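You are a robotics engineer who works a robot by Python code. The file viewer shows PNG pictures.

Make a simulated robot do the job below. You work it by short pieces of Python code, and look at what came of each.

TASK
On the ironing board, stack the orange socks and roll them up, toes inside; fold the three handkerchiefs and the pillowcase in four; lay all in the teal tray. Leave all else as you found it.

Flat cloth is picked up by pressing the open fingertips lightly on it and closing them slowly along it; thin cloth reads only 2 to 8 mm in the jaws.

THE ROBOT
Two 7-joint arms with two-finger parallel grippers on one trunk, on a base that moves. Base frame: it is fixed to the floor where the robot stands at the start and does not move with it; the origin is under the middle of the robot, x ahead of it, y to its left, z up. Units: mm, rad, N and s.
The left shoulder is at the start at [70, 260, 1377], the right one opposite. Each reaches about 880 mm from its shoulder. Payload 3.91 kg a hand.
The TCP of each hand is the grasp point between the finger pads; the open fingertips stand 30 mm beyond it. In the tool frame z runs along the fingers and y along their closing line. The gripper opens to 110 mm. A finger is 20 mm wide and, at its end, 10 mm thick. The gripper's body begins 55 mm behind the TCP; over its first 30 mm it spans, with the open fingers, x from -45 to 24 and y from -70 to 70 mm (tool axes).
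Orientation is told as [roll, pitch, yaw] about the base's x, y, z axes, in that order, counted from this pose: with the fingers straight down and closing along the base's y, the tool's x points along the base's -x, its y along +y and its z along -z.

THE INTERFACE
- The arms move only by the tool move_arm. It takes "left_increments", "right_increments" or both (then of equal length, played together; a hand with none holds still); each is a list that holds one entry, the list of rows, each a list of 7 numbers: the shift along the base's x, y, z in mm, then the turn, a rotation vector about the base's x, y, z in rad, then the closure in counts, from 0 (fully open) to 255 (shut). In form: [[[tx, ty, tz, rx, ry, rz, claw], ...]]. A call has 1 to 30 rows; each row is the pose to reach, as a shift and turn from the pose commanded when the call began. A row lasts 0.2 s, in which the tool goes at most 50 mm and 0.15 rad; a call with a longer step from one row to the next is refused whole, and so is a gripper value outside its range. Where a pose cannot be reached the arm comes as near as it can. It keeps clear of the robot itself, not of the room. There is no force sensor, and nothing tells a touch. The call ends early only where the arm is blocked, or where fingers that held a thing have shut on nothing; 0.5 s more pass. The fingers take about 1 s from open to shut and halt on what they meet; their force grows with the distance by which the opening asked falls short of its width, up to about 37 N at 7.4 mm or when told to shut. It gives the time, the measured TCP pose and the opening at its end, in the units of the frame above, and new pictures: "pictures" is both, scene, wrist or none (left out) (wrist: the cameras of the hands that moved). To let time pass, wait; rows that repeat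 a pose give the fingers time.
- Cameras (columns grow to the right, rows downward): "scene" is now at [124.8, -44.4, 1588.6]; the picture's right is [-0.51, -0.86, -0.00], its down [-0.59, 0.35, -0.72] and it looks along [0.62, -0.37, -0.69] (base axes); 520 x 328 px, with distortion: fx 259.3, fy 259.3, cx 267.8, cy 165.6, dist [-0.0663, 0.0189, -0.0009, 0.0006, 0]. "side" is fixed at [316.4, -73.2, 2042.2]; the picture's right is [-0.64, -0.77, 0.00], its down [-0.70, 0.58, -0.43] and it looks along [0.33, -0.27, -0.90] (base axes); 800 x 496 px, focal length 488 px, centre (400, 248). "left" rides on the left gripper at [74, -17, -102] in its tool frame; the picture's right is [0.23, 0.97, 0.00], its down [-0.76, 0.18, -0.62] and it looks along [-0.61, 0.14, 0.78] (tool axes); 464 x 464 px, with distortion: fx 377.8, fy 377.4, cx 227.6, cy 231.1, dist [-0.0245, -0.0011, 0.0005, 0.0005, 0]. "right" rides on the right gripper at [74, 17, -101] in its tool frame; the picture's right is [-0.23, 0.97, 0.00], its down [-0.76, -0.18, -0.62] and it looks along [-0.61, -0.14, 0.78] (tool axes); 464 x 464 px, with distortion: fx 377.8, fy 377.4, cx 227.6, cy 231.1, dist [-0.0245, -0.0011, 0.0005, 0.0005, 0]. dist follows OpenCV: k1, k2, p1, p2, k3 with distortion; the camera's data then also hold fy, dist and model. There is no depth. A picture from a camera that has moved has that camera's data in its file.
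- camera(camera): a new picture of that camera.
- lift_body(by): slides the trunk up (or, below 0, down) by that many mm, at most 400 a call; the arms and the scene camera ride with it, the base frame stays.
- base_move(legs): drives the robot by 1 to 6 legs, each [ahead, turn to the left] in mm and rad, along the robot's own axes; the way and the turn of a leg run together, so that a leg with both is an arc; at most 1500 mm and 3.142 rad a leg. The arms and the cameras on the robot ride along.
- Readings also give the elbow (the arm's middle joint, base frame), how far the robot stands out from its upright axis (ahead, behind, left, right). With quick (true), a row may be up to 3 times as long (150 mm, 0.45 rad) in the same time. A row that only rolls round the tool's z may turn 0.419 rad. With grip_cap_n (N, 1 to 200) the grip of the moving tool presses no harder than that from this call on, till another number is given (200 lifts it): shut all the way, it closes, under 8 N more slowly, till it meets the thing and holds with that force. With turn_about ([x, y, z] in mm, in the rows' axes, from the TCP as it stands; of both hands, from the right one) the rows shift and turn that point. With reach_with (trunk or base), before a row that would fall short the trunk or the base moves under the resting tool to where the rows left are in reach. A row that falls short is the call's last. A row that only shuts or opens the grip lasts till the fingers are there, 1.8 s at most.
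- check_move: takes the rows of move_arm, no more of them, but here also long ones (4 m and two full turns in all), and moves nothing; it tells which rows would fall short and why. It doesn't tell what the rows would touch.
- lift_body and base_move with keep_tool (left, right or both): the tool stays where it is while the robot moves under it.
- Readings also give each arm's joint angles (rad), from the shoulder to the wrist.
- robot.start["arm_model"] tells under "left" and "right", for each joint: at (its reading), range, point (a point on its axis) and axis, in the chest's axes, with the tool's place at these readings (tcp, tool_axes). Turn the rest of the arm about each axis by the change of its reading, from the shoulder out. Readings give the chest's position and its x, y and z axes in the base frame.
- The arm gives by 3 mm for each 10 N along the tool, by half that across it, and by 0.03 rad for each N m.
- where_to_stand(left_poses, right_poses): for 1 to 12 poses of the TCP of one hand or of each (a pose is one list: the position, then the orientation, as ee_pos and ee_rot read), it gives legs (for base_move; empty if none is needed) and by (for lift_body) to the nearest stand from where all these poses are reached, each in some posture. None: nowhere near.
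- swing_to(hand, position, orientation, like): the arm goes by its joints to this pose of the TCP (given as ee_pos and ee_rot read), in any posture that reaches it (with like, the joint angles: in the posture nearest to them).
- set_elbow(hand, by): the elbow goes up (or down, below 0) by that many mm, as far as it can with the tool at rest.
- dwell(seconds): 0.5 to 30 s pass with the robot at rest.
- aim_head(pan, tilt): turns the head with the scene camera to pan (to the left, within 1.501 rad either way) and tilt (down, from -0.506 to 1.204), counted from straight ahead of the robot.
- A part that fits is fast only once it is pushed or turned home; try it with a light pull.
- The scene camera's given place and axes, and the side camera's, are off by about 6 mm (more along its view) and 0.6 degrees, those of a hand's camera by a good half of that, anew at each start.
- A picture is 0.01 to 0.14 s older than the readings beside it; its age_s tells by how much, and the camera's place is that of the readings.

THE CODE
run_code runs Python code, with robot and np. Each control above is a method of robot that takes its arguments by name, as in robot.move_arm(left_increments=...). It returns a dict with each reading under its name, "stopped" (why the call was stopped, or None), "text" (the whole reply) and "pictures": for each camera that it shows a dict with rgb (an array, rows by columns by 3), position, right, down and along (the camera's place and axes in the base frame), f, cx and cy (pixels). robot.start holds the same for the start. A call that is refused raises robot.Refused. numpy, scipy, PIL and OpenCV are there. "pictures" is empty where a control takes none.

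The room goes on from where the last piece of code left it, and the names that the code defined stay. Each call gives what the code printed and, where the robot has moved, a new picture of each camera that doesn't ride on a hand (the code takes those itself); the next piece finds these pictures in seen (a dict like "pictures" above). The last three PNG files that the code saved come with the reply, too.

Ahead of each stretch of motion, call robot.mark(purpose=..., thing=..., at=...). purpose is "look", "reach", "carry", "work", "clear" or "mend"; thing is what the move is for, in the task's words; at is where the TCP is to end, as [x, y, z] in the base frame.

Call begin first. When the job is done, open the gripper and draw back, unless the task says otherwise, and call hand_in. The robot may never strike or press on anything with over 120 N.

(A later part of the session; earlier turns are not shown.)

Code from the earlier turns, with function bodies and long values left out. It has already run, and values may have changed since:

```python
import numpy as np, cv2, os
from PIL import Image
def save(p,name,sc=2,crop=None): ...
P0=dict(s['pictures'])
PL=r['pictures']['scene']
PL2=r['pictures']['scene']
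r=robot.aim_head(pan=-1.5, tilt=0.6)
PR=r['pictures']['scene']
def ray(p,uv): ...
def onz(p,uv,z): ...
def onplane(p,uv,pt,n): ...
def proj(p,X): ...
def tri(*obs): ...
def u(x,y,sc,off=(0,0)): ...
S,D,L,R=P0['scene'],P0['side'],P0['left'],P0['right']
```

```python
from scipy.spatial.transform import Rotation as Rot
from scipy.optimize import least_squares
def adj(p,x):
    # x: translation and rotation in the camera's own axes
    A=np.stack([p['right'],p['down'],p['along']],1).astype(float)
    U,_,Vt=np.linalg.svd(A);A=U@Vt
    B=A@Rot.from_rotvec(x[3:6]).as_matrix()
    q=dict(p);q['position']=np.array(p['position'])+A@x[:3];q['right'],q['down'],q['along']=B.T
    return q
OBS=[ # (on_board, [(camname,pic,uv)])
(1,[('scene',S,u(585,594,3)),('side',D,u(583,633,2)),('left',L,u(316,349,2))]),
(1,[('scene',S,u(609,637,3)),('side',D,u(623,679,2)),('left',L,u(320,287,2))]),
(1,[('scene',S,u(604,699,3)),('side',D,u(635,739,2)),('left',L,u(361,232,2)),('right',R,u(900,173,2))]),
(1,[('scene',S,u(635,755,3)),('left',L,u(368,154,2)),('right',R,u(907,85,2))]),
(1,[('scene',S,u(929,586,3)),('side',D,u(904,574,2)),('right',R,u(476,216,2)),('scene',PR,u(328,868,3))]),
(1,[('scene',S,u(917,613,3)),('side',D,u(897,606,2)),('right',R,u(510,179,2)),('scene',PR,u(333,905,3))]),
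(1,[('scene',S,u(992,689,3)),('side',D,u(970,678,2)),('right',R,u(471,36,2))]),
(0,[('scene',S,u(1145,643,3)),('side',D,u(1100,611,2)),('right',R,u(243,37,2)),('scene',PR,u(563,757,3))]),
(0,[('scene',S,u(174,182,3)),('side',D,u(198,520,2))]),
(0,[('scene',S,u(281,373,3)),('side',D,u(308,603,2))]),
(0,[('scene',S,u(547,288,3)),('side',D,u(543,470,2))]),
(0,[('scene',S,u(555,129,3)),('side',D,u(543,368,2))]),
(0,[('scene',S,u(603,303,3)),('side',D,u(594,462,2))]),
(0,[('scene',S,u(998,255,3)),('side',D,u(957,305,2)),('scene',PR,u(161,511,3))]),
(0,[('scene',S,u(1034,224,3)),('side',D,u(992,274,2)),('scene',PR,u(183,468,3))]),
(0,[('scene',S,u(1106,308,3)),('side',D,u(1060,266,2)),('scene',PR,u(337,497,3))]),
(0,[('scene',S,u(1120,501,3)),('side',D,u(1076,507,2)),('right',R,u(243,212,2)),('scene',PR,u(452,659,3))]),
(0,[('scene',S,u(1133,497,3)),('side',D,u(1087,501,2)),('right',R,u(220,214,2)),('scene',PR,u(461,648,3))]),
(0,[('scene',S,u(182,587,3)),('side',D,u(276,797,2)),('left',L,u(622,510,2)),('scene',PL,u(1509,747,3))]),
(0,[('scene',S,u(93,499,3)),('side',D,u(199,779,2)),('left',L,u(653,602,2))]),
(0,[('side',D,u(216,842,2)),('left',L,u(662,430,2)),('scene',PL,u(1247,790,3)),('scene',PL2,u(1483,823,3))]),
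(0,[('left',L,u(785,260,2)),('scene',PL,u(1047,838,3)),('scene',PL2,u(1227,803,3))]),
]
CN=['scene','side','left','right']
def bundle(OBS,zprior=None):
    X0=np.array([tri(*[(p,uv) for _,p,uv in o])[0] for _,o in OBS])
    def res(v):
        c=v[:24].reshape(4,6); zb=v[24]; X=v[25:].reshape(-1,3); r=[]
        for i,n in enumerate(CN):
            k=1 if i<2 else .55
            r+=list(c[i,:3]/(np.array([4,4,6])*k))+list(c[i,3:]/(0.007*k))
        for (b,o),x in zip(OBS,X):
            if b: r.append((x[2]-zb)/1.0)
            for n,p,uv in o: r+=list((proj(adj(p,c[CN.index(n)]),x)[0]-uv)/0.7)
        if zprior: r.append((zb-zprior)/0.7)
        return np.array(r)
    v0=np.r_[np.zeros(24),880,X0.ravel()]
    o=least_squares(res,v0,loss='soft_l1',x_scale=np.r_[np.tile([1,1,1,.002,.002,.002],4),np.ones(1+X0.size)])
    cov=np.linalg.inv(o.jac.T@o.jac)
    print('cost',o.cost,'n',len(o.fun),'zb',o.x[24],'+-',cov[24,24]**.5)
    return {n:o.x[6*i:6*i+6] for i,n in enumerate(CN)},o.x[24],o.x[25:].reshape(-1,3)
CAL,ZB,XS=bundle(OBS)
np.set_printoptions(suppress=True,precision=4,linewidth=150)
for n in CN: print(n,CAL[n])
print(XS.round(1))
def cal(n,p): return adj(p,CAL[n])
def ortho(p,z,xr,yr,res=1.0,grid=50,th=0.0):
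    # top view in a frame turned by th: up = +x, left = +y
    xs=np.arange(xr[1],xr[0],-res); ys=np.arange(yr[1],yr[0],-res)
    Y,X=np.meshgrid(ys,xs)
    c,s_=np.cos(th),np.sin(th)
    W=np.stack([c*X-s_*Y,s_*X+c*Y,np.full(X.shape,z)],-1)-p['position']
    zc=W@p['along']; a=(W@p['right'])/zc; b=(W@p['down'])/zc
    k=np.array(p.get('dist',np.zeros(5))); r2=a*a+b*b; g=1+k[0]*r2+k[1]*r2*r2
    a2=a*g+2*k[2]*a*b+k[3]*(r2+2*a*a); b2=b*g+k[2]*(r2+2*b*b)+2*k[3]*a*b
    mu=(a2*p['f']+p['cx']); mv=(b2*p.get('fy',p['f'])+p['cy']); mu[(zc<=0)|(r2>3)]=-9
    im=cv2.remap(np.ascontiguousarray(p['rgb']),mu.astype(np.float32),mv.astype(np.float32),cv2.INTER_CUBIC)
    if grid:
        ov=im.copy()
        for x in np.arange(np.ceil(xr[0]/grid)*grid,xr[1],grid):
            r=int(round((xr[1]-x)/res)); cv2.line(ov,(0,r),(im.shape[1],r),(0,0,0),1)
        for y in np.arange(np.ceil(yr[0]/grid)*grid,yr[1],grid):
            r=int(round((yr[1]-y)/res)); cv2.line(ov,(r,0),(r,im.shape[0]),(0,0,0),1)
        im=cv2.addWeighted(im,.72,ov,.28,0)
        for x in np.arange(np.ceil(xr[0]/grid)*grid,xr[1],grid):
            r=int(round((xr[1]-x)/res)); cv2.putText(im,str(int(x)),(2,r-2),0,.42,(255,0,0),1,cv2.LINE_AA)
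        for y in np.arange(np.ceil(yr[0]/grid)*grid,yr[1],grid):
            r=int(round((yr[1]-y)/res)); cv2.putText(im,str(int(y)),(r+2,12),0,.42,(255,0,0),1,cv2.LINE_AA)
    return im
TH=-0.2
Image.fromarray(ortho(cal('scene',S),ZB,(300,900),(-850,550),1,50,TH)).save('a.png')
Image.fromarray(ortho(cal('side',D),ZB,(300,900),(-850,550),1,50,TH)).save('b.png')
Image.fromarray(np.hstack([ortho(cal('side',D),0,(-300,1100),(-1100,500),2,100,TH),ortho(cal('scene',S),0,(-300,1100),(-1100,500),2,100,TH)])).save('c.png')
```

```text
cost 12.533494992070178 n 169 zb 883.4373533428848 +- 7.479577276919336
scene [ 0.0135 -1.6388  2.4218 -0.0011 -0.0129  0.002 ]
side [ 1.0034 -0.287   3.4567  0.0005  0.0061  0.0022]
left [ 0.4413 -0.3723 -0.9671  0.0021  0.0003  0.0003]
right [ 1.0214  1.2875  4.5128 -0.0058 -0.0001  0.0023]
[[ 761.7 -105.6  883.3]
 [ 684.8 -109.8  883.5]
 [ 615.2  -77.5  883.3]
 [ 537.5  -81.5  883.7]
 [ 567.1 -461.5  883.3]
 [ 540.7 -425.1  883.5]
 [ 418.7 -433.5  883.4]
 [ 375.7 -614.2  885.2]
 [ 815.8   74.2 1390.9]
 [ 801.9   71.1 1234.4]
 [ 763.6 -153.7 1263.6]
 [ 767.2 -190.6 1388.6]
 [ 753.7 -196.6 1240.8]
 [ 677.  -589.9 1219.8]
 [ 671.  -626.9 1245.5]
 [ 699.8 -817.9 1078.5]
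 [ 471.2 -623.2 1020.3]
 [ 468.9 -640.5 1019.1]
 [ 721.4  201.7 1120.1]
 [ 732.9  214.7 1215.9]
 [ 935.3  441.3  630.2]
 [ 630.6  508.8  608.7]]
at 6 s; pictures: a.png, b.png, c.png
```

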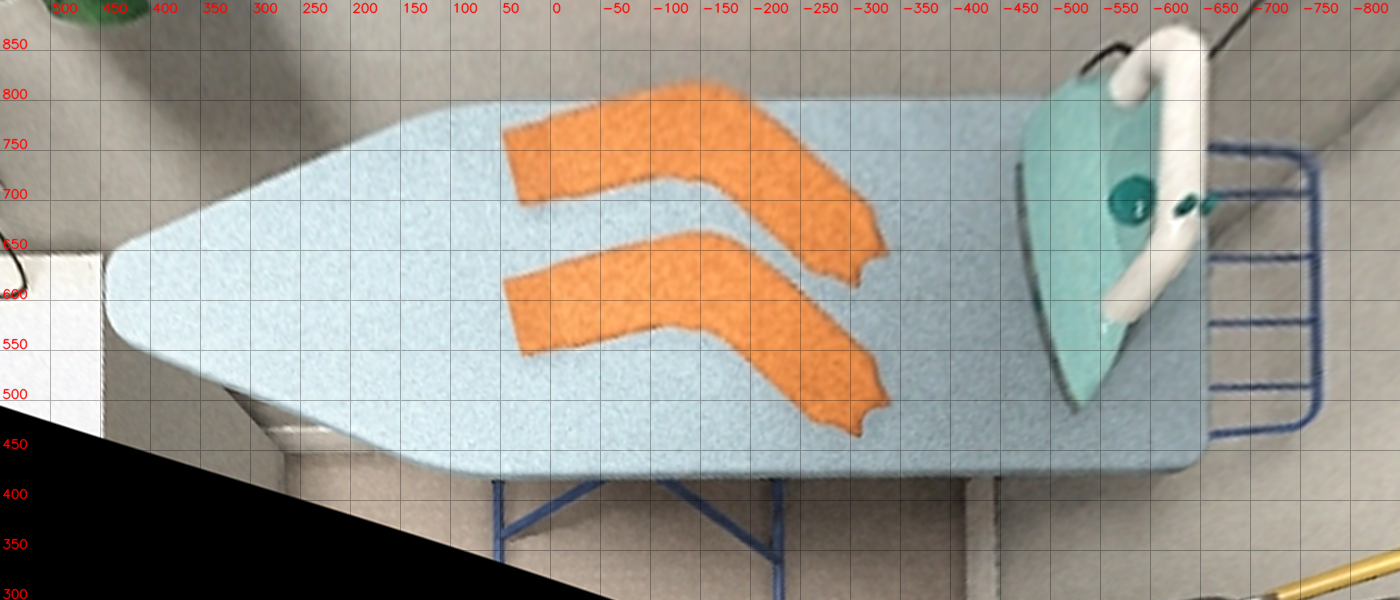

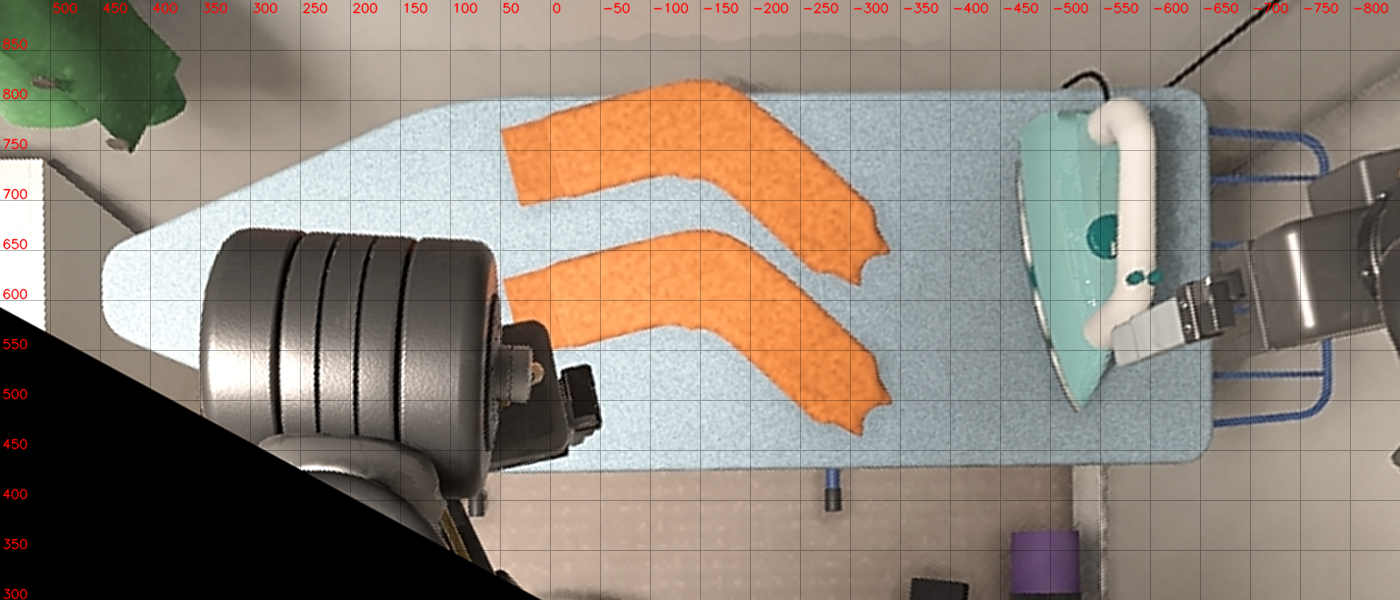

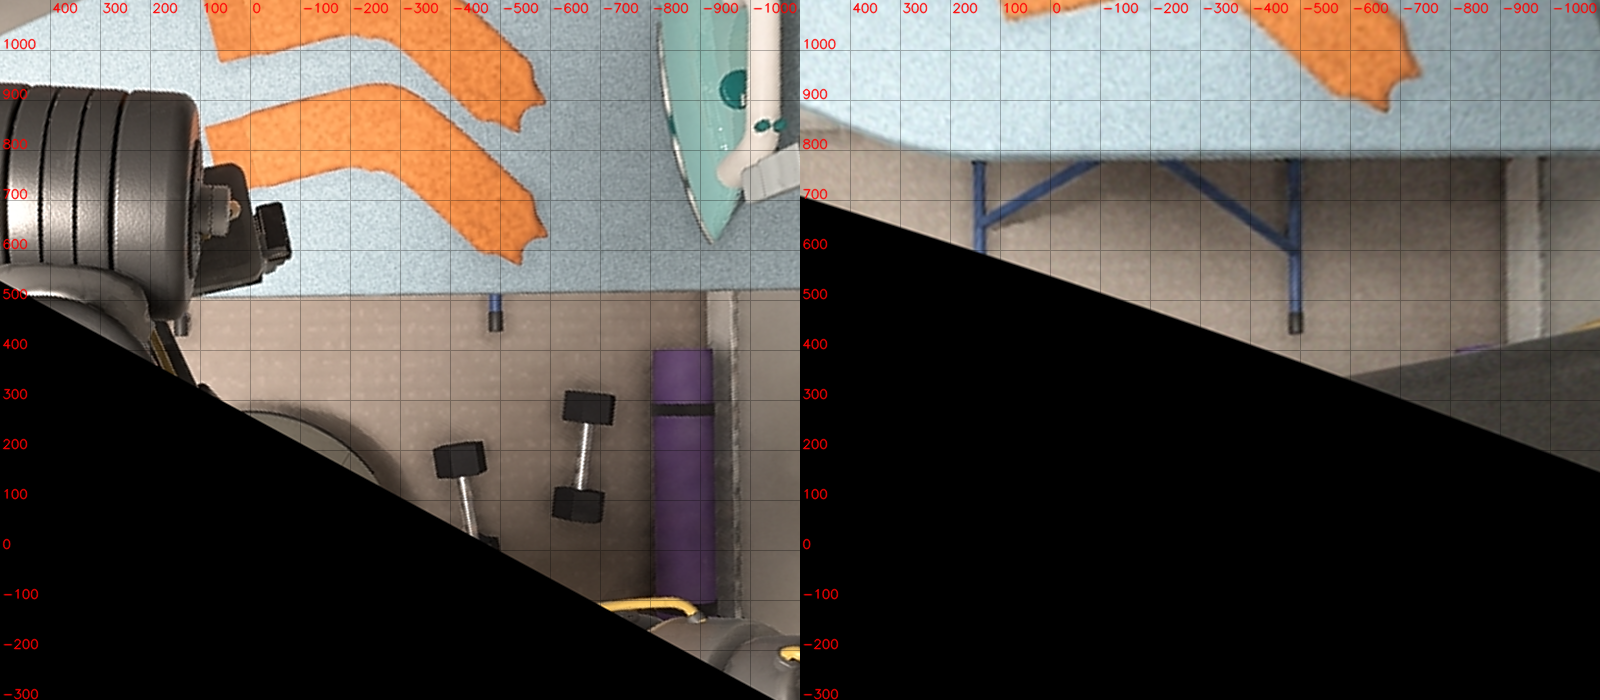

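```python
AM=robot.start['arm_model']
def rv(a,t):
    a=np.asarray(a,float);a=a/np.linalg.norm(a);K=np.array([[0,-a[2],a[1]],[a[2],0,-a[0]],[-a[1],a[0],0]])
    return np.eye(3)+np.sin(t)*K+(1-np.cos(t))*K@K
def fk(h,q,full=False):
    m=AM[h];Rm=np.eye(3);t=np.zeros(3);pts=[];axs=[]
    for i in range(7):
        p=np.array(m['point'][i]);a=np.array(m['axis'][i])
        pts.append(Rm@p+t);axs.append(Rm@a)
        Ri=rv(a,q[i]-m['at'][i]); t=Rm@(p-Ri@p)+t; Rm=Rm@Ri
    P=Rm@np.array(m['tcp'])+t; A=Rm@np.array(m['tool_axes']).T
    return (P,A,np.array(pts),np.array(axs)) if full else (P,A)
for h in ('left','right'):
    P,A,pts,axs=fk(h,np.zeros(7),True)
    print(h,P.round(1));print(A.round(2));print(np.c_[pts.round(1),axs.round(2)])
def inv_room(P):
    c,s_=np.cos(TH),np.sin(TH);return np.array([c*P[0]+s_*P[1],-s_*P[0]+c*P[1],P[2]])
print('dresser',inv_room(onz(cal('scene',PR),u(1357,737,3),845)),inv_room(onz(cal('scene',PL2),u(533,560,3),845)),inv_room(onz(cal('scene',PL2),u(60,715,3),845)))
for x in XS: print(inv_room(x).round(0))
help(robot.move_arm); help(robot.check_move); help(robot.swing_to)
```

```text
left [  70.   260.1 -877.9]
[[-1.  0.  0.]
 [ 0.  1. -0.]
 [-0. -0. -1.]]
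[[  69.9  188.1    0.     0.    -1.     0. ]
 [  69.9  260.4   -0.     1.     0.     0. ]
 [  70.   260.4 -113.6   -0.     0.     1. ]
 [ 101.1  260.3 -378.4   -0.    -1.     0. ]
 [  70.1  260.2 -610.5    1.    -0.     0. ]
 [  70.   260.2 -687.9   -0.    -1.     0. ]
 [  70.   260.1 -742.9   -0.     0.     1. ]]
right [  69.9 -260.1 -878. ]
[[-1.  0. -0.]
 [ 0.  1. -0.]
 [ 0. -0. -1.]]
[[  69.9 -187.5    0.1    0.    -1.     0. ]
 [  69.9 -259.9    0.1   -1.    -0.    -0. ]
 [  69.8 -260.  -113.5    0.    -0.    -1. ]
 [ 100.9 -260.  -378.3    0.    -1.     0. ]
 [  69.9 -260.1 -610.4   -1.    -0.    -0. ]
 [  69.9 -260.1 -687.9   -0.    -1.     0. ]
 [  69.9 -260.1 -742.9   -0.    -0.    -1. ]]
dresser [-397.5506 -827.7207  845.    ] [-415.3088  725.0808  845.    ] [-869.5515  421.7884  845.    ]
[767.  48. 883.]
[693.  28. 884.]
[618.  46. 883.]
[543.  27. 884.]
[ 647. -340.  883.]
[ 614. -309.  884.]
[ 496. -342.  883.]
[ 490. -527.  885.]
[ 785.  235. 1391.]
[ 772.  229. 1234.]
[ 779.    1. 1264.]
[ 790.  -34. 1389.]
[ 778.  -43. 1241.]
[ 781. -444. 1220.]
[ 782. -481. 1245.]
[ 848. -663. 1079.]
[ 586. -517. 1020.]
[ 587. -535. 1019.]
[ 667.  341. 1120.]
[ 676.  356. 1216.]
[829. 618. 630.]
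[517. 624. 609.]
Help on function call in module __main__:

call(**given)

Help on function call in module __main__:

call(**given)

Help on function call in module __main__:

call(**given)
at 6 s; pictures: none, as the robot has not moved
```

```python
R0=np.diag([-1.,1,-1]); RZ=lambda a:rv([0,0,1],a); RX=lambda a:rv([1,0,0],a); RY=lambda a:rv([0,1,0],a)
RB=RZ(TH)   # room -> base
def e2R(e): return Rot.from_euler('xyz',e).as_matrix()@R0
def R2e(Rm): return Rot.from_matrix(Rm@R0.T).as_euler('xyz')
def ori(yaw=0,pitch=0,roll=0,spin=0):
    # room frame. pitch>0: fingers swing from down to ahead (+x); roll>0: fingers swing to the left; spin: about the tool z
    return RZ(yaw)@RY(-pitch)@RX(roll)@R0@RZ(spin)
ST={}; CMD={}; GR={'left':0,'right':0}
def upd(r,sync=()):
    for k,v in r.items():
        if k not in('pictures','text'): ST[k]=v
    for h in sync: CMD[h]=meas(h)
    return r
def meas(h): return RB.T@np.array(ST[h+'_ee_pos']), RB.T@e2R(ST[h+'_ee_rot'])
upd(r,('left','right'))
def w2c(w): return float(np.clip(255*(1-w/110.),0,255))
def rep(hs=('left','right')):
    for h in hs:
        p,Rm=meas(h); c,Rc=CMD[h]
        print(h,'pos',p.round(1),'err',(p-c).round(1),'rot err',Rot.from_matrix(Rm@Rc.T).as_rotvec().round(3),'w',ST[h+'_gripper_width'],'q',np.round(ST[h+'_joint angles'],2),'elbow',(RB.T@np.array(ST[h+'_elbow'])).round(0))
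    print('t',ST['time_s'],'stopped',ST['stopped'],'chest z',ST['chest position'][2])
def chest(base=None,z=None):
    # chest pose in the room frame
    if base is None:
        x,y,a=ST['robot x, y, heading']; p=RB.T@np.array([x,y,0]); base=(p[0],p[1],a-TH)
    return np.array([base[0],base[1],ST['chest position'][2] if z is None else z]),RZ(base[2])
LIM={h:np.array(AM[h]['range']) for h in AM}
def ik(h,P,Rm,q0,ch=None,qpref=None,wp=.3):
    c,A=chest() if ch is None else ch
    Pt=A.T@(np.array(P,float)-c);Rt=A.T@Rm; lo,hi=LIM[h].T
    qp=np.array(q0 if qpref is None else qpref,float); mid=(lo+hi)/2; half=(hi-lo)/2
    def f(q):
        p,a=fk(h,q)
        return np.r_[(p-Pt),300*Rot.from_matrix(a@Rt.T).as_rotvec(),wp*(q-qp),1.0*((q-mid)/half)**4]
    o=least_squares(f,np.clip(q0,lo+.02,hi-.02),bounds=(lo+.01,hi-.01))
    return o.x,float(np.linalg.norm(o.fun[:6]))
def links(h,q,ch=None):
    c,A=chest() if ch is None else ch
    P,Rm,pts,_=fk(h,q,True); return (np.vstack([pts[[1,3,4,5]],P])@A.T+c)
QN=np.array([0.5,0.5,0,1.3,0,-1.4,0.])
ch=chest((110,11,0))
for h,P,o in [('left',(725,20,913),ori(.26)),('right',(640,-312,913),ori(-.75)),('left',(560,60,1100),ori(.2)),('right',(540,-312,1100),ori(-.5)),('right',(490,-320,913),ori(-.75)),('right',(410,-200,885),ori(0,1.57,0,1.57)),('left',(770,210,1250),ori(0,2.2,0,1.57)),('right',(770,20,1250),ori(0,2.2,0,1.57))]:
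    q,e=ik(h,P,o,QN,ch); print(h,P,q.round(2),round(e,1),links(h,q,ch)[1:4].round(0).tolist())
c=robot.check_move(left_increments=[[[200,-50,-450,0,0,0,0]]],right_increments=[[[150,0,-400,0,0,-.7,0]]]);print(c['text'])
```

```text
left (725, 20, 913) [ 0.8  -0.26 -0.28  0.7  -0.51 -1.53  1.14] 0.0 [[461.0, 164.0, 1145.0], [676.0, 80.0, 1106.0], [725.0, 20.0, 1103.0]]
right (640, -312, 913) [ 0.35  0.09  0.02  1.53  0.23 -1.9   0.47] 0.0 [[339.0, -283.0, 1034.0], [569.0, -292.0, 1078.0], [640.0, -312.0, 1103.0]]
left (560, 60, 1100) [ 0.32 -0.17 -0.48  1.89  0.   -2.    0.71] 115.7 [[323.0, 192.0, 1035.0], [497.0, 95.0, 1157.0], [550.0, 66.0, 1206.0]]
right (540, -312, 1100) [ 0.12  0.02  0.17  2.19  0.   -2.    0.33] 131.3 [[255.0, -262.0, 1005.0], [444.0, -295.0, 1138.0], [501.0, -305.0, 1190.0]]
right (490, -320, 913) [-0.02 -0.    0.22  2.03  0.   -2.    0.52] 3.6 [[202.0, -254.0, 998.0], [420.0, -304.0, 1068.0], [489.0, -320.0, 1100.0]]
right (410, -200, 885) [-0.6   0.18 -0.49  1.71  0.56  0.47  1.7 ] 0.0 [[-9.0, -303.0, 1053.0], [151.0, -195.0, 920.0], [220.0, -200.0, 885.0]]
left (770, 210, 1250) [ 0.45  0.25 -0.65  1.68  0.69  0.09 -1.39] 0.0 [[365.0, 345.0, 1054.0], [550.0, 209.0, 1098.0], [616.0, 210.0, 1138.0]]
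right (770, 20, 1250) [ 0.58 -0.17 -0.88  1.32  0.9   0.21  1.59] 0.0 [[398.0, -160.0, 1080.0], [546.0, 20.0, 1107.0], [616.0, 20.0, 1138.0]]
left hand would fall short: row 1 (row 1: the arm would meet the robot's body; short by 46.0 mm and 0.0 rad; the last pose is in reach with the trunk moved by -50.0 mm; with reach_with the robot looks for a place from which the rows are in reach)
right hand would fall short: row 1 (row 1: joint 1, 7 at its end (1 is at the shoulder); short by 16.0 mm and 0.035 rad; another posture of the arm reaches the last pose; with reach_with the robot looks for a place from which the rows are in reach)
at 6 s; pictures: scene, side
```

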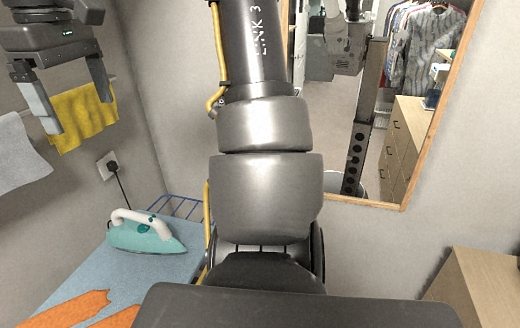

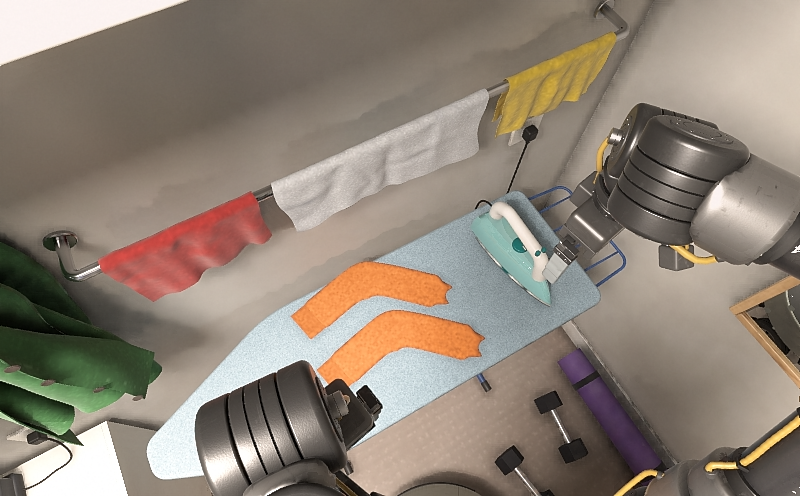

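```python
def iks(h,P,Rm,ch=None,n=40,seed=0):
    rg=np.random.default_rng(seed);lo,hi=LIM[h].T;out=[]
    for i in range(n):
        q0=lo+(hi-lo)*rg.uniform(.1,.9,7)
        q,e=ik(h,P,Rm,q0,ch,wp=.3)
        if e<1 and all(np.abs(q-o).max()>.3 for o in out): out.append(q)
    out.sort(key=lambda q:-np.min(np.minimum(q-lo,hi-q)))
    return out
def marg(h,q): lo,hi=LIM[h].T; return float(np.min(np.minimum(q-lo,hi-q)))
for z in (1377,1427):
  ch=chest((110,11,0),z)
  for h,P,o in [('left',(725,20,913),ori(.26)),('left',(620,40,1030),ori(.26)),('right',(490,-320,913),ori(-.75)),('right',(600,-312,1030),ori(-.75))]:
    print(z,h,P)
    for q in iks(h,P,o,ch,25)[:6]: print('   ',q.round(2),round(marg(h,q),2),links(h,q,ch)[1].round(0))
```

```text
1377 left (725, 20, 913)
    [ 0.97 -0.23 -0.42  0.43 -0.9  -1.3   1.57] 0.17 [ 496.  171. 1193.]
    [ 0.74 -0.31 -0.33  0.78  0.12 -1.57  0.59] 0.09 [ 442.  145. 1133.]
    [ 1.31 -0.37 -2.49  0.39 -0.93  0.61  2.92] 0.03 [ 507.  116. 1263.]
    [ 1.24 -0.39  2.28  0.19  0.98  0.7  -1.45] 0.01 [ 513.  149. 1242.]
1377 left (620, 40, 1030)
    [ 1.7  -0.02 -2.11  1.53 -1.03  0.15 -2.9 ] 0.1 [ 557.  238. 1409.]
1377 right (490, -320, 913)
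    [ 1.52 -0.31  2.39  2.01  0.8  -0.36 -2.39] 0.09 [ 545. -153. 1337.]
    [ 1.19  0.89 -1.82  1.99 -1.15 -0.43 -2.93] 0.07 [ 419. -524. 1273.]
1377 right (600, -312, 1030)
    [ 1.7   0.74 -2.1   1.85 -1.12 -0.03 -2.89] 0.12 [ 478. -484. 1399.]
    [ 1.84 -0.33  2.37  1.87  0.82  0.05 -2.28] 0.07 [ 538. -148. 1453.]
1427 left (725, 20, 913)
    [ 0.86 -0.28 -0.36  0.41 -0.35 -1.29  1.04] 0.12 [ 473.  156. 1215.]
1427 left (620, 40, 1030)
    [ 1.6  -0.04 -2.15  1.45 -1.    0.09 -2.95] 0.05 [ 557.  231. 1420.]
1427 right (490, -320, 913)
    [-0.06  0.06  0.1   1.9   0.24 -1.85  0.42] 0.15 [ 189. -275. 1048.]
    [ 1.39 -0.32  2.37  1.87  0.77 -0.39 -2.28] 0.08 [ 536. -152. 1340.]
    [ 1.25  0.8  -2.11  1.86 -0.87 -0.42 -2.99] 0.01 [ 443. -503. 1323.]
1427 right (600, -312, 1030)
    [ 1.71 -0.33  2.35  1.79  0.82 -0.02 -2.22] 0.08 [ 545. -149. 1456.]
    [ 1.57  0.72 -2.09  1.76 -1.06 -0.09 -2.94] 0.06 [ 483. -478. 1413.]
at 6 s; pictures: none, as the robot has not moved
```

```python
ch=chest(None,1420)
QS={}
for h,P,o in [('left',(470,110,1090),ori(.26,.75)),('right',(450,-280,1090),ori(-.1,.75))]:
    q,e=ik(h,P,o,np.array([.2,.1,0,1.7,0,-1.2,0]),ch,wp=.5); QS[h]=(np.array(P,float),o,q); print(h,q.round(2),e)
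    q0=np.array(ST[h+'_joint angles'])
    for t in np.linspace(0,1,9): print('  ',links(h,q0+(q-q0)*t,ch)[[1,3,4]].round(0).tolist())
```

```text
left [ 0.64  0.16 -1.16  2.01 -0.2  -1.86  1.4 ] 0.008121255948319375
   [[139.0, 213.0, 1775.0], [383.0, 45.0, 1759.0], [383.0, 45.0, 1569.0]]
   [[227.0, 243.0, 1735.0], [434.0, 39.0, 1663.0], [447.0, 5.0, 1477.0]]
   [[302.0, 271.0, 1670.0], [456.0, 31.0, 1572.0], [479.0, -51.0, 1402.0]]
   [[357.0, 295.0, 1587.0], [456.0, 25.0, 1492.0], [496.0, -102.0, 1356.0]]
   [[387.0, 316.0, 1490.0], [444.0, 23.0, 1425.0], [513.0, -128.0, 1332.0]]
   [[390.0, 331.0, 1387.0], [425.0, 27.0, 1369.0], [536.0, -114.0, 1308.0]]
   [[365.0, 341.0, 1287.0], [402.0, 37.0, 1320.0], [554.0, -60.0, 1259.0]]
   [[314.0, 347.0, 1197.0], [376.0, 54.0, 1274.0], [539.0, 21.0, 1181.0]]
   [[240.0, 349.0, 1123.0], [345.0, 77.0, 1229.0], [470.0, 110.0, 1090.0]]
right [-0.17 -0.11  0.33  2.5   0.06 -1.56 -0.13] 2.2063320463165628
   [[207.0, -426.0, 1739.0], [450.0, -358.0, 1711.0], [451.0, -358.0, 1521.0]]
   [[222.0, -519.0, 1656.0], [469.0, -423.0, 1619.0], [504.0, -395.0, 1434.0]]
   [[228.0, -581.0, 1547.0], [474.0, -453.0, 1520.0], [550.0, -390.0, 1358.0]]
   [[221.0, -606.0, 1423.0], [466.0, -453.0, 1427.0], [585.0, -365.0, 1308.0]]
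   [[203.0, -590.0, 1299.0], [447.0, -429.0, 1349.0], [604.0, -346.0, 1281.0]]
   [[175.0, -536.0, 1189.0], [422.0, -391.0, 1292.0], [603.0, -346.0, 1256.0]]
   [[142.0, -449.0, 1104.0], [391.0, -349.0, 1256.0], [576.0, -354.0, 1213.0]]
   [[108.0, -339.0, 1054.0], [358.0, -306.0, 1235.0], [524.0, -339.0, 1149.0]]
   [[77.0, -217.0, 1043.0], [323.0, -267.0, 1228.0], [452.0, -280.0, 1088.0]]
at 6 s; pictures: none, as the robot has not moved
```

```python
chN=chest((110,11,0),1420); ch=chest(None,1420)
for h,P,o in [('left',(670,30,1020),ori(.26,.35)),('right',(590,-312,1020),ori(-.45,.45))]:
    q,e=ik(h,P,o,np.array([.4,.1,0,1.4,0,-1.4,0]),chN,wp=.5)
    p,a=fk(h,q); QS[h]=(ch[1]@p+ch[0],ch[1]@a,q); print(h,q.round(2),e,QS[h][0].round(0))
    q0=np.array(ST[h+'_joint angles'])
    for t in np.linspace(0,1,9): print('  ',links(h,q0+(q-q0)*t,ch)[[1,3,4]].round(0).tolist())
```

```text
left [ 0.56 -0.07 -0.81  1.5   0.25 -1.77  0.8 ] 0.004671160853396998 [ 544.  129. 1020.]
   [[139.0, 213.0, 1775.0], [383.0, 45.0, 1759.0], [383.0, 45.0, 1569.0]]
   [[230.0, 232.0, 1731.0], [432.0, 16.0, 1674.0], [444.0, -32.0, 1491.0]]
   [[307.0, 249.0, 1664.0], [456.0, -9.0, 1600.0], [473.0, -122.0, 1448.0]]
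   [[362.0, 263.0, 1578.0], [468.0, -24.0, 1540.0], [500.0, -188.0, 1450.0]]
   [[391.0, 272.0, 1480.0], [477.0, -25.0, 1489.0], [551.0, -199.0, 1466.0]]
   [[394.0, 277.0, 1376.0], [490.0, -12.0, 1438.0], [624.0, -146.0, 1443.0]]
   [[368.0, 277.0, 1276.0], [502.0, 15.0, 1376.0], [678.0, -49.0, 1345.0]]
   [[315.0, 273.0, 1185.0], [505.0, 54.0, 1296.0], [659.0, 54.0, 1185.0]]
   [[239.0, 265.0, 1112.0], [486.0, 100.0, 1198.0], [544.0, 129.0, 1020.0]]
right [ 0.09  0.27 -0.16  2.08  0.1  -1.75  0.55] 0.005069734430963368 [ 532. -222. 1020.]
   [[207.0, -426.0, 1739.0], [450.0, -358.0, 1711.0], [451.0, -358.0, 1521.0]]
   [[214.0, -510.0, 1670.0], [468.0, -434.0, 1636.0], [512.0, -418.0, 1452.0]]
   [[219.0, -570.0, 1579.0], [481.0, -479.0, 1545.0], [571.0, -445.0, 1381.0]]
   [[221.0, -602.0, 1474.0], [488.0, -491.0, 1448.0], [619.0, -449.0, 1318.0]]
   [[222.0, -601.0, 1365.0], [489.0, -471.0, 1358.0], [650.0, -442.0, 1261.0]]
   [[220.0, -570.0, 1260.0], [486.0, -424.0, 1281.0], [659.0, -426.0, 1202.0]]
   [[216.0, -509.0, 1170.0], [479.0, -358.0, 1227.0], [642.0, -392.0, 1135.0]]
   [[209.0, -424.0, 1100.0], [468.0, -281.0, 1196.0], [599.0, -326.0, 1067.0]]
   [[199.0, -323.0, 1058.0], [452.0, -202.0, 1191.0], [532.0, -222.0, 1020.0]]
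at 6 s; pictures: none, as the robot has not moved
```

```python
def mark(purpose,thing,P): robot.mark(purpose=purpose,thing=thing,at=[float(v) for v in (RB@np.array(P,float)).round(1)])
def swing(h,P,Rm,like):
    r=robot.swing_to(hand=h,position=(RB@np.array(P,float)).tolist(),orientation=R2e(RB@Rm).tolist(),like=[float(v) for v in like])
    upd(r,(h,)); return r
q,e=ik('left',(630,40,1020),ori(.26,.4),np.array([.4,.1,0,1.4,0,-1.4,0]),chN,wp=.5)
p,a=fk('left',q); QS['left']=(ch[1]@p+ch[0],ch[1]@a,q); print(q.round(2),e)
mark('reach','orange socks',(640,-312,913))
upd(robot.aim_head(pan=-0.15,tilt=0.95))
upd(robot.lift_body(by=43),('left','right'))
swing('right',*QS['right']); rep()
mark('reach','orange socks',(728,25,913))
swing('left',*QS['left']); rep()
```

```text
[ 0.5   0.02 -0.9   1.68  0.17 -1.82  0.96] 0.005778695803260458
Traceback (most recent call last):
  File "code13", line 11, in <module>
    swing('right',*QS['right']); rep()
    ~~~~~^^^^^^^^^^^^^^^^^^^^^^
  File "code13", line 4, in swing
    r=robot.swing_to(hand=h,position=(RB@np.array(P,float)).tolist(),orientation=R2e(RB@Rm).tolist(),like=[float(v) for v in like])
Refused: it found no way there; nothing moved
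at 9 s; pictures: scene, side
```

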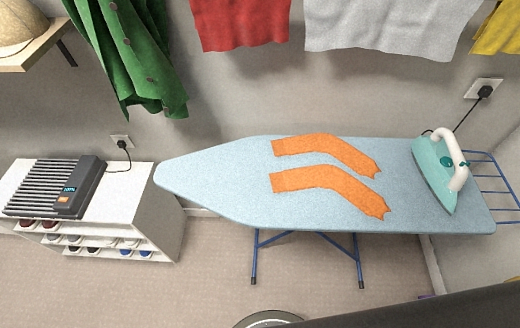

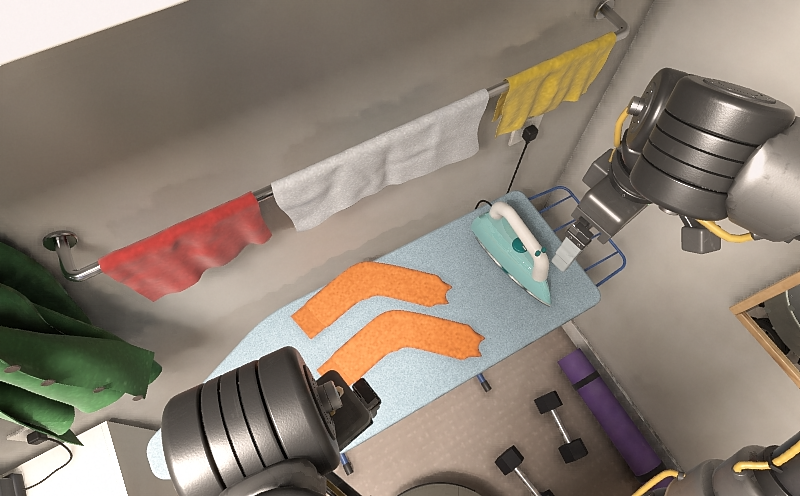

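```python
def dev(h,q0,q1,ch):
    Ps=np.array([links(h,q0+(q1-q0)*t,ch)[4] for t in np.linspace(0,1,17)])
    a,b=Ps[0],Ps[-1]; d=(b-a); t=np.clip((Ps-a)@d/(d@d),0,1)
    return np.linalg.norm(Ps-a-t[:,None]*d,axis=1).max(),Ps[:,0].max()
ch=chest()
rg=np.random.default_rng(1)
for h,Pc in (('right',(590,-340,1030)),('left',(620,40,1030))):
    q0=np.array(ST[h+'_joint angles']); res=[]
    for i in range(120):
        P=np.array(Pc)+rg.uniform(-1,1,3)*[50,70,30]; yaw=rg.uniform(-.8,.4); pit=rg.uniform(.1,.6); rol=rg.uniform(-.4,.4)
        q,e=ik(h,P,ori(yaw,pit,rol),np.array([.4,.1,0,1.4,0,-1.4,0])+rg.uniform(-1,1,7)*[.3,.6,.8,0,.5,0,.5],chN,wp=2)
        if e>1: continue
        d,xm=dev(h,q0,q,ch); res.append((d,xm,P.round(0),round(yaw,2),round(pit,2),round(rol,2),q.round(2)))
    res.sort(key=lambda a:a[0])
    for a in res[:8]: print(h,round(a[0]),round(a[1]),*a[2:])
```

```text
right 182 645 [ 553. -364. 1057.] 0.36 0.6 -0.37 [-0.04 -0.09  0.31  2.29  0.23 -1.54 -0.82]
right 183 626 [ 551. -278. 1040.] -0.73 0.52 0.38 [-0.11  0.02  0.01  2.3   0.19 -1.56  0.43]
right 183 640 [ 548. -359. 1027.] -0.08 0.55 -0.16 [-0.1   0.22  0.04  2.22  0.15 -1.59  0.02]
right 185 523 [ 571. -361. 1011.] 0.35 0.5 -0.03 [ 0.28  0.97 -0.44  2.02 -1.15 -0.68  1.59]
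right 189 640 [ 547. -400. 1004.] -0.69 0.52 0.01 [-0.07  0.27  0.13  2.11 -0.16 -1.64  0.79]
right 190 667 [ 617. -376. 1020.] -0.1 0.6 -0.16 [ 0.05  0.19  0.11  2.01 -0.   -1.49  0.09]
right 191 638 [ 559. -298. 1011.] -0.7 0.53 0.29 [-0.1   0.21 -0.14  2.2   0.34 -1.51  0.49]
right 193 660 [ 569. -378. 1046.] 0.05 0.53 -0.28 [ 0.    0.49 -0.24  2.19  0.54 -1.65 -0.12]
left 116 490 [ 578.  -28. 1036.] -0.55 0.5 -0.38 [ 0.67  0.14 -0.78  1.71 -1.42 -0.76  1.79]
left 237 564 [ 574.   35. 1013.] -0.29 0.56 0.24 [ 0.49  0.15 -1.09  1.88 -0.28 -1.78  1.13]
left 242 591 [ 626.    1. 1055.] -0.75 0.54 0.38 [ 0.57  0.1  -1.06  1.82  0.   -1.66  0.44]
left 245 594 [ 597.   34. 1012.] -0.21 0.57 0.26 [ 0.58  0.15 -1.19  1.8  -0.09 -1.79  1.1 ]
left 252 584 [ 578.   98. 1048.] -0.16 0.52 0.3 [ 0.57  0.26 -1.16  2.01  0.1  -1.97  0.93]
left 254 638 [ 663.   94. 1009.] -0.41 0.56 0.34 [ 0.55  0.24 -1.03  1.75  0.04 -1.58  0.66]
left 254 594 [ 596.   95. 1006.] -0.43 0.53 0.15 [ 0.31  0.23 -0.89  1.96  0.34 -1.58  0.2 ]
left 256 572 [ 578.  104. 1033.] -0.62 0.39 0.33 [ 0.34  0.2  -0.82  2.03 -0.08 -1.82  0.35]
at 9 s; pictures: none, as the robot has not moved
```

```python
from scipy.optimize import minimize
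for h,Pc,o,qs in (('right',(585,-320,1020),ori(-.6,.4),[-0.1,0.1,0.01,2.2,0.19,-1.56,0.43]),('left',(630,40,1020),ori(.1,.4),[0.67,0.14,-0.78,1.71,-1.2,-1.0,1.79])):
    q0=np.array(ST[h+'_joint angles']); lo,hi=LIM[h].T
    def f(q):
        p,a=fk(h,q); p=chN[1]@p+chN[0]
        d,xm=dev(h,q0,q,ch)
        return np.r_[(p-Pc)*[1,1,3],200*Rot.from_matrix(a@o.T).as_rotvec(),10*max(0,d-175)]
    s_=least_squares(f,qs,bounds=(lo+.2,hi-.2)); q=s_.x
    p,a=fk(h,q); QS[h]=(ch[1]@p+ch[0],ch[1]@a,q)
    print(h,q.round(2),(chN[1]@p+chN[0]).round(0),R2e(a).round(2),dev(h,q0,q,ch),links(h,q,chN)[1].round(0))
```

```text
right [-0.02  0.06  0.26  2.16 -0.59 -1.57  0.92] [ 570. -336. 1020.] [ 0.14 -0.58 -0.61] (np.float64(175.56602796556143), np.float64(614.3084621268711)) [ 201. -281. 1042.]
left [ 0.63  0.11 -0.84  1.67 -1.27 -1.42  2.21] [ 644.   34. 1017.] [-0.17 -0.61  0.12] (np.float64(175.1308052987685), np.float64(568.0231172149158)) [ 421.  291. 1127.]
at 9 s; pictures: none, as the robot has not moved
```

```python
mark('reach','orange socks',(640,-312,913))
swing('right',*QS['right']); rep()
mark('reach','orange socks',(728,25,913))
swing('left',*QS['left']); rep()
```

```text
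Traceback (most recent call last):
  File "code16", line 3, in <module>
    swing('right',*QS['right']); rep()
    ~~~~~^^^^^^^^^^^^^^^^^^^^^^
  File "code13", line 4, in swing
    r=robot.swing_to(hand=h,position=(RB@np.array(P,float)).tolist(),orientation=R2e(RB@Rm).tolist(),like=[float(v) for v in like])
Refused: it found no way there; nothing moved
at 9 s; pictures: scene, side
```

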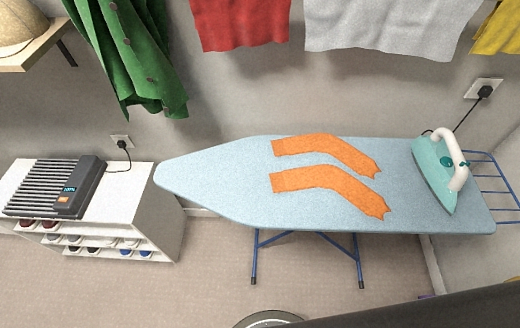

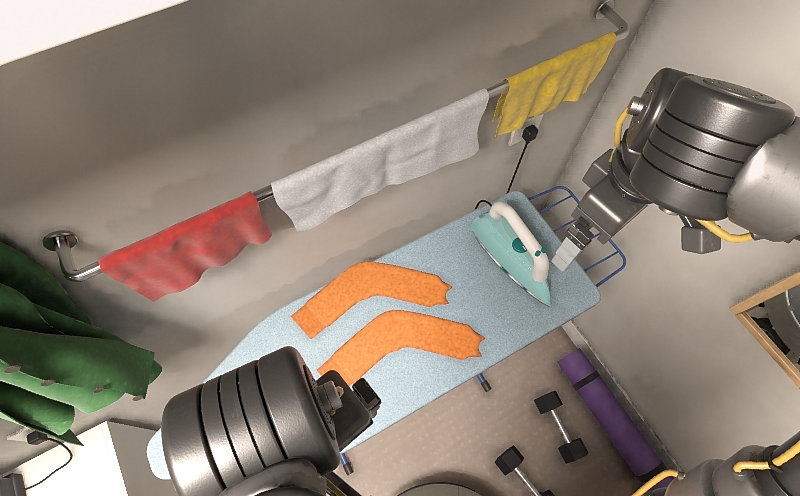

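```python
def row(h,P,Rm,w=None):
    c,Rc=CMD[h]
    return [float(v) for v in np.r_[RB@(np.array(P,float)-c),RB@Rot.from_matrix(Rm@Rc.T).as_rotvec(),GR[h] if w is None else w2c(w)]]
def chk1(h,*poses):
    c=robot.check_move(**{h+'_increments':[[row(h,*p) for p in poses]]}); return c['text']
rep()
print(QS['right'][0],chk1('right',QS['right'][:2]))
print(QS['left'][0],chk1('left',QS['left'][:2]))
for h in ('right','left'):
    q0=np.array(ST[h+'_joint angles']);q=QS[h][2];ps=[]
    for t in np.linspace(0,1,16)[1:]:
        p,a=fk(h,q0+(q-q0)*t); ps.append((ch[1]@p+ch[0],ch[1]@a))
    print(h,chk1(h,*ps))
c=robot.check_move(right_increments=[[[0,0,-100,0,0,0,0]]]);print(c)
```

```text
left pos [ 383.1   45.4 1568. ] err [0. 0. 0.] rot err [0. 0. 0.] w 109.9 q [ 2.89 -0.14 -2.17  1.46 -0.72  1.38 -2.89] elbow [ 140.  213. 1776.]
right pos [ 453.4 -356.5 1521.1] err [0. 0. 0.] rot err [0. 0. 0.] w 109.9 q [-0.07  2.56  0.35  1.78 -1.46  1.    2.07] elbow [ 210. -427. 1740.]
t 9.2 stopped None chest z 1420.9
[ 517.2049 -250.3234 1021.2151] right hand would fall short: row 1 (row 1: joint 2, 7 at its end (1 is at the shoulder); short by 278.0 mm and 0.436 rad; another posture of the arm reaches the last pose; with reach_with the robot looks for a place from which the rows are in reach)
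[ 517.9977  126.9665 1017.5679] every row is in reach
right right hand would fall short: row 15 (row 15: joint 5, 7 at its end (1 is at the shoulder); short by 28.0 mm and 0.087 rad; another posture of the arm reaches the last pose; with reach_with the robot looks for a place from which the rows are in reach)
left left hand would fall short: row 9 (row 9: the arm would meet the robot's body; short by 21.0 mm and 3.822 rad; another posture of the arm reaches the last pose; with reach_with the robot looks for a place from which the rows are in reach)
{'stopped': None, 'text': 'every row is in reach', 'every row is in reach': '', 'pictures': {}}
at 9 s; pictures: scene, side
```

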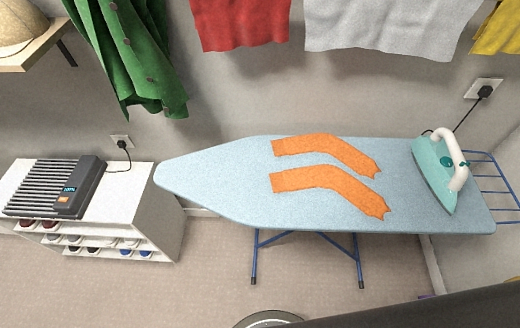

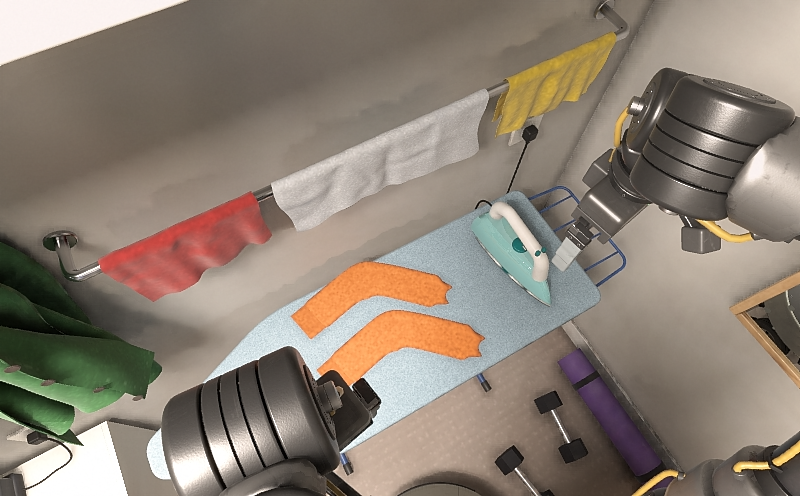

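```python
def tryswing(h,qs):
    for q in qs:
        q=np.array(q,float);c,A=chest();p,a=fk(h,q);P=A@p+c
        d=dev(h,np.array(ST[h+'_joint angles']),q,(c,A))
        if d[1]>690 or P[2]<1000: print('skip',q,P.round(0),d);continue
        try:
            swing(h,P,A@a,q);print('ok',q,P.round(0),np.round(d));return True
        except robot.Refused as e: print('refused',q,P.round(0),np.round(d),e)
    return False
tryswing('right',[[-0.05,0.3,0.2,2.0,-0.5,-1.2,0.8],[-0.05,0.5,0.1,2.0,-0.6,-1.0,0.9],[0,0.7,0.1,2.0,-0.8,-0.8,1.1],[0,0.9,0.0,2.0,-0.9,-0.6,1.2],[-0.05,1.1,0.1,2.0,-1.0,-0.4,1.4]])
rep()
```

```text
refused [-0.05  0.3   0.2   2.   -0.5  -1.2   0.8 ] [ 568. -296. 1006.] [148. 626.] it found no way there; nothing moved
ok [-0.05  0.5   0.1   2.   -0.6  -1.    0.9 ] [ 582. -291. 1026.] [135. 611.]
left pos [ 384.3   44.8 1568.2] err [ 1.1 -0.6  0.2] rot err [0. 0. 0.] w 109.9 q [ 2.89 -0.14 -2.17  1.45 -0.73  1.38 -2.89] elbow [ 140.  212. 1775.]
right pos [ 581.9 -291.4 1026.3] err [0. 0. 0.] rot err [0. 0. 0.] w 109.9 q [-0.06  0.5   0.11  2.01 -0.61 -1.    0.9 ] elbow [ 169. -419. 1089.]
t 13.6 stopped None chest z 1420.4
at 14 s; pictures: scene, side
```

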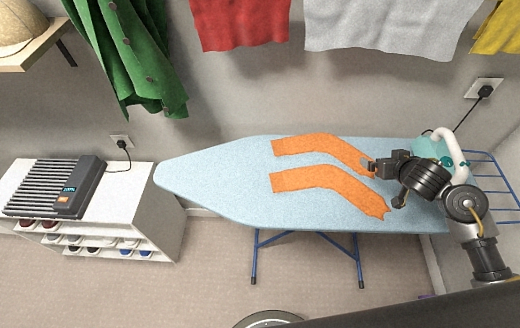

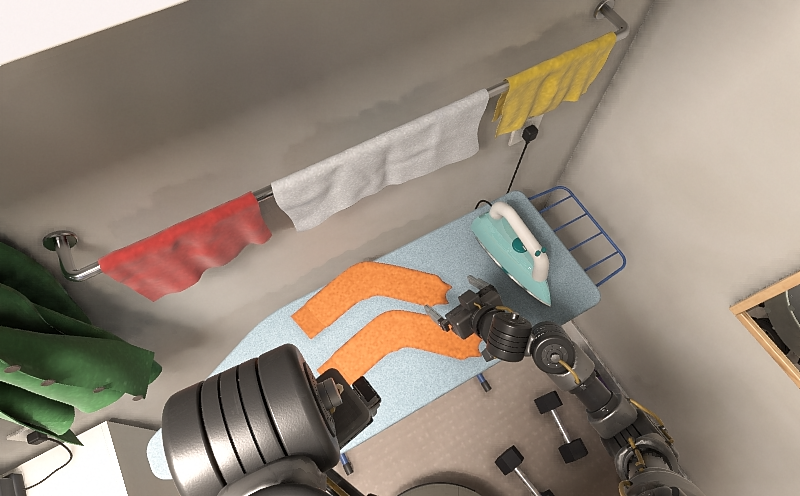

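```python
mark('reach','orange socks',(728,25,913))
tryswing('left',[QS['left'][2].round(2),[0.63,0.15,-0.84,1.7,-1.2,-1.2,1.9],[0.65,0.2,-0.8,1.7,-1.2,-1.0,1.8],[0.67,0.25,-0.78,1.71,-1.25,-0.76,1.7],[0.7,0.3,-0.8,1.75,-1.1,-0.6,1.5],[0.8,0.3,-0.9,1.7,-1.1,-0.5,1.2]])
rep()
```

```text
ok [ 0.63  0.11 -0.84  1.67 -1.27 -1.42  2.21] [ 516.  127. 1015.] [175. 568.]
left pos [ 516.2  126.4 1014.9] err [0. 0. 0.] rot err [0. 0. 0.] w 109.9 q [ 0.6   0.11 -0.81  1.69 -1.2  -1.44  2.11] elbow [ 239.  332. 1118.]
right pos [ 582.  -291.2 1026. ] err [ 0.2  0.2 -0.3] rot err [0. 0. 0.] w 109.9 q [-0.06  0.5   0.11  2.01 -0.61 -1.    0.91] elbow [ 169. -420. 1088.]
t 19.3 stopped None chest z 1419.4
at 19 s; pictures: scene, side
```

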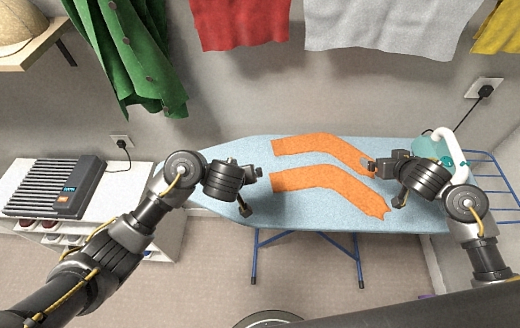

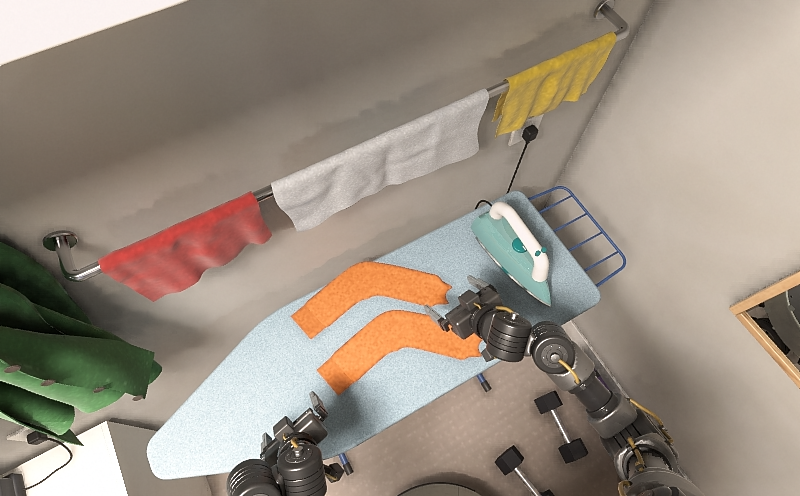

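```python
def snap(*names):
    out={}
    for n in names:
        r=robot.camera(camera=n); out[n]=r['pictures'][n]
    return out
P1=snap('left','right','scene','side')
mark('reach','orange socks',(640,-312,913))
r=upd(robot.base_move(legs=[[110,-0.196]],keep_tool='right'),('left','right')); rep(); print(ST['robot x, y, heading'],chest()[0],ST['stands out'])
P2=snap('left','right','scene','side')
save(np.hstack([P1['left']['rgb'],P1['right']['rgb']]),'a.png',2)
save(np.hstack([P2['left']['rgb'],P2['right']['rgb']]),'b.png',2)
```

```text
left pos [ 639.1   36.3 1014.9] err [0. 0. 0.] rot err [0. 0. 0.] w 109.9 q [ 0.59  0.1  -0.79  1.69 -1.2  -1.44  2.09] elbow [ 405.  289. 1116.]
right pos [ 581.2 -289.8 1025.8] err [0. 0. 0.] rot err [0. 0. 0.] w 109.9 q [-0.13  0.43 -0.    2.18 -0.61 -1.05  0.83] elbow [ 167. -405. 1074.]
t 22.4 stopped None chest z 1419.5
[111.6, -12.8, -0.194] [ 111.9184    9.6266 1419.5   ] [560.0, 280.0, 340.0, 490.0]
at 22 s; pictures: scene, side, a.png, b.png
```

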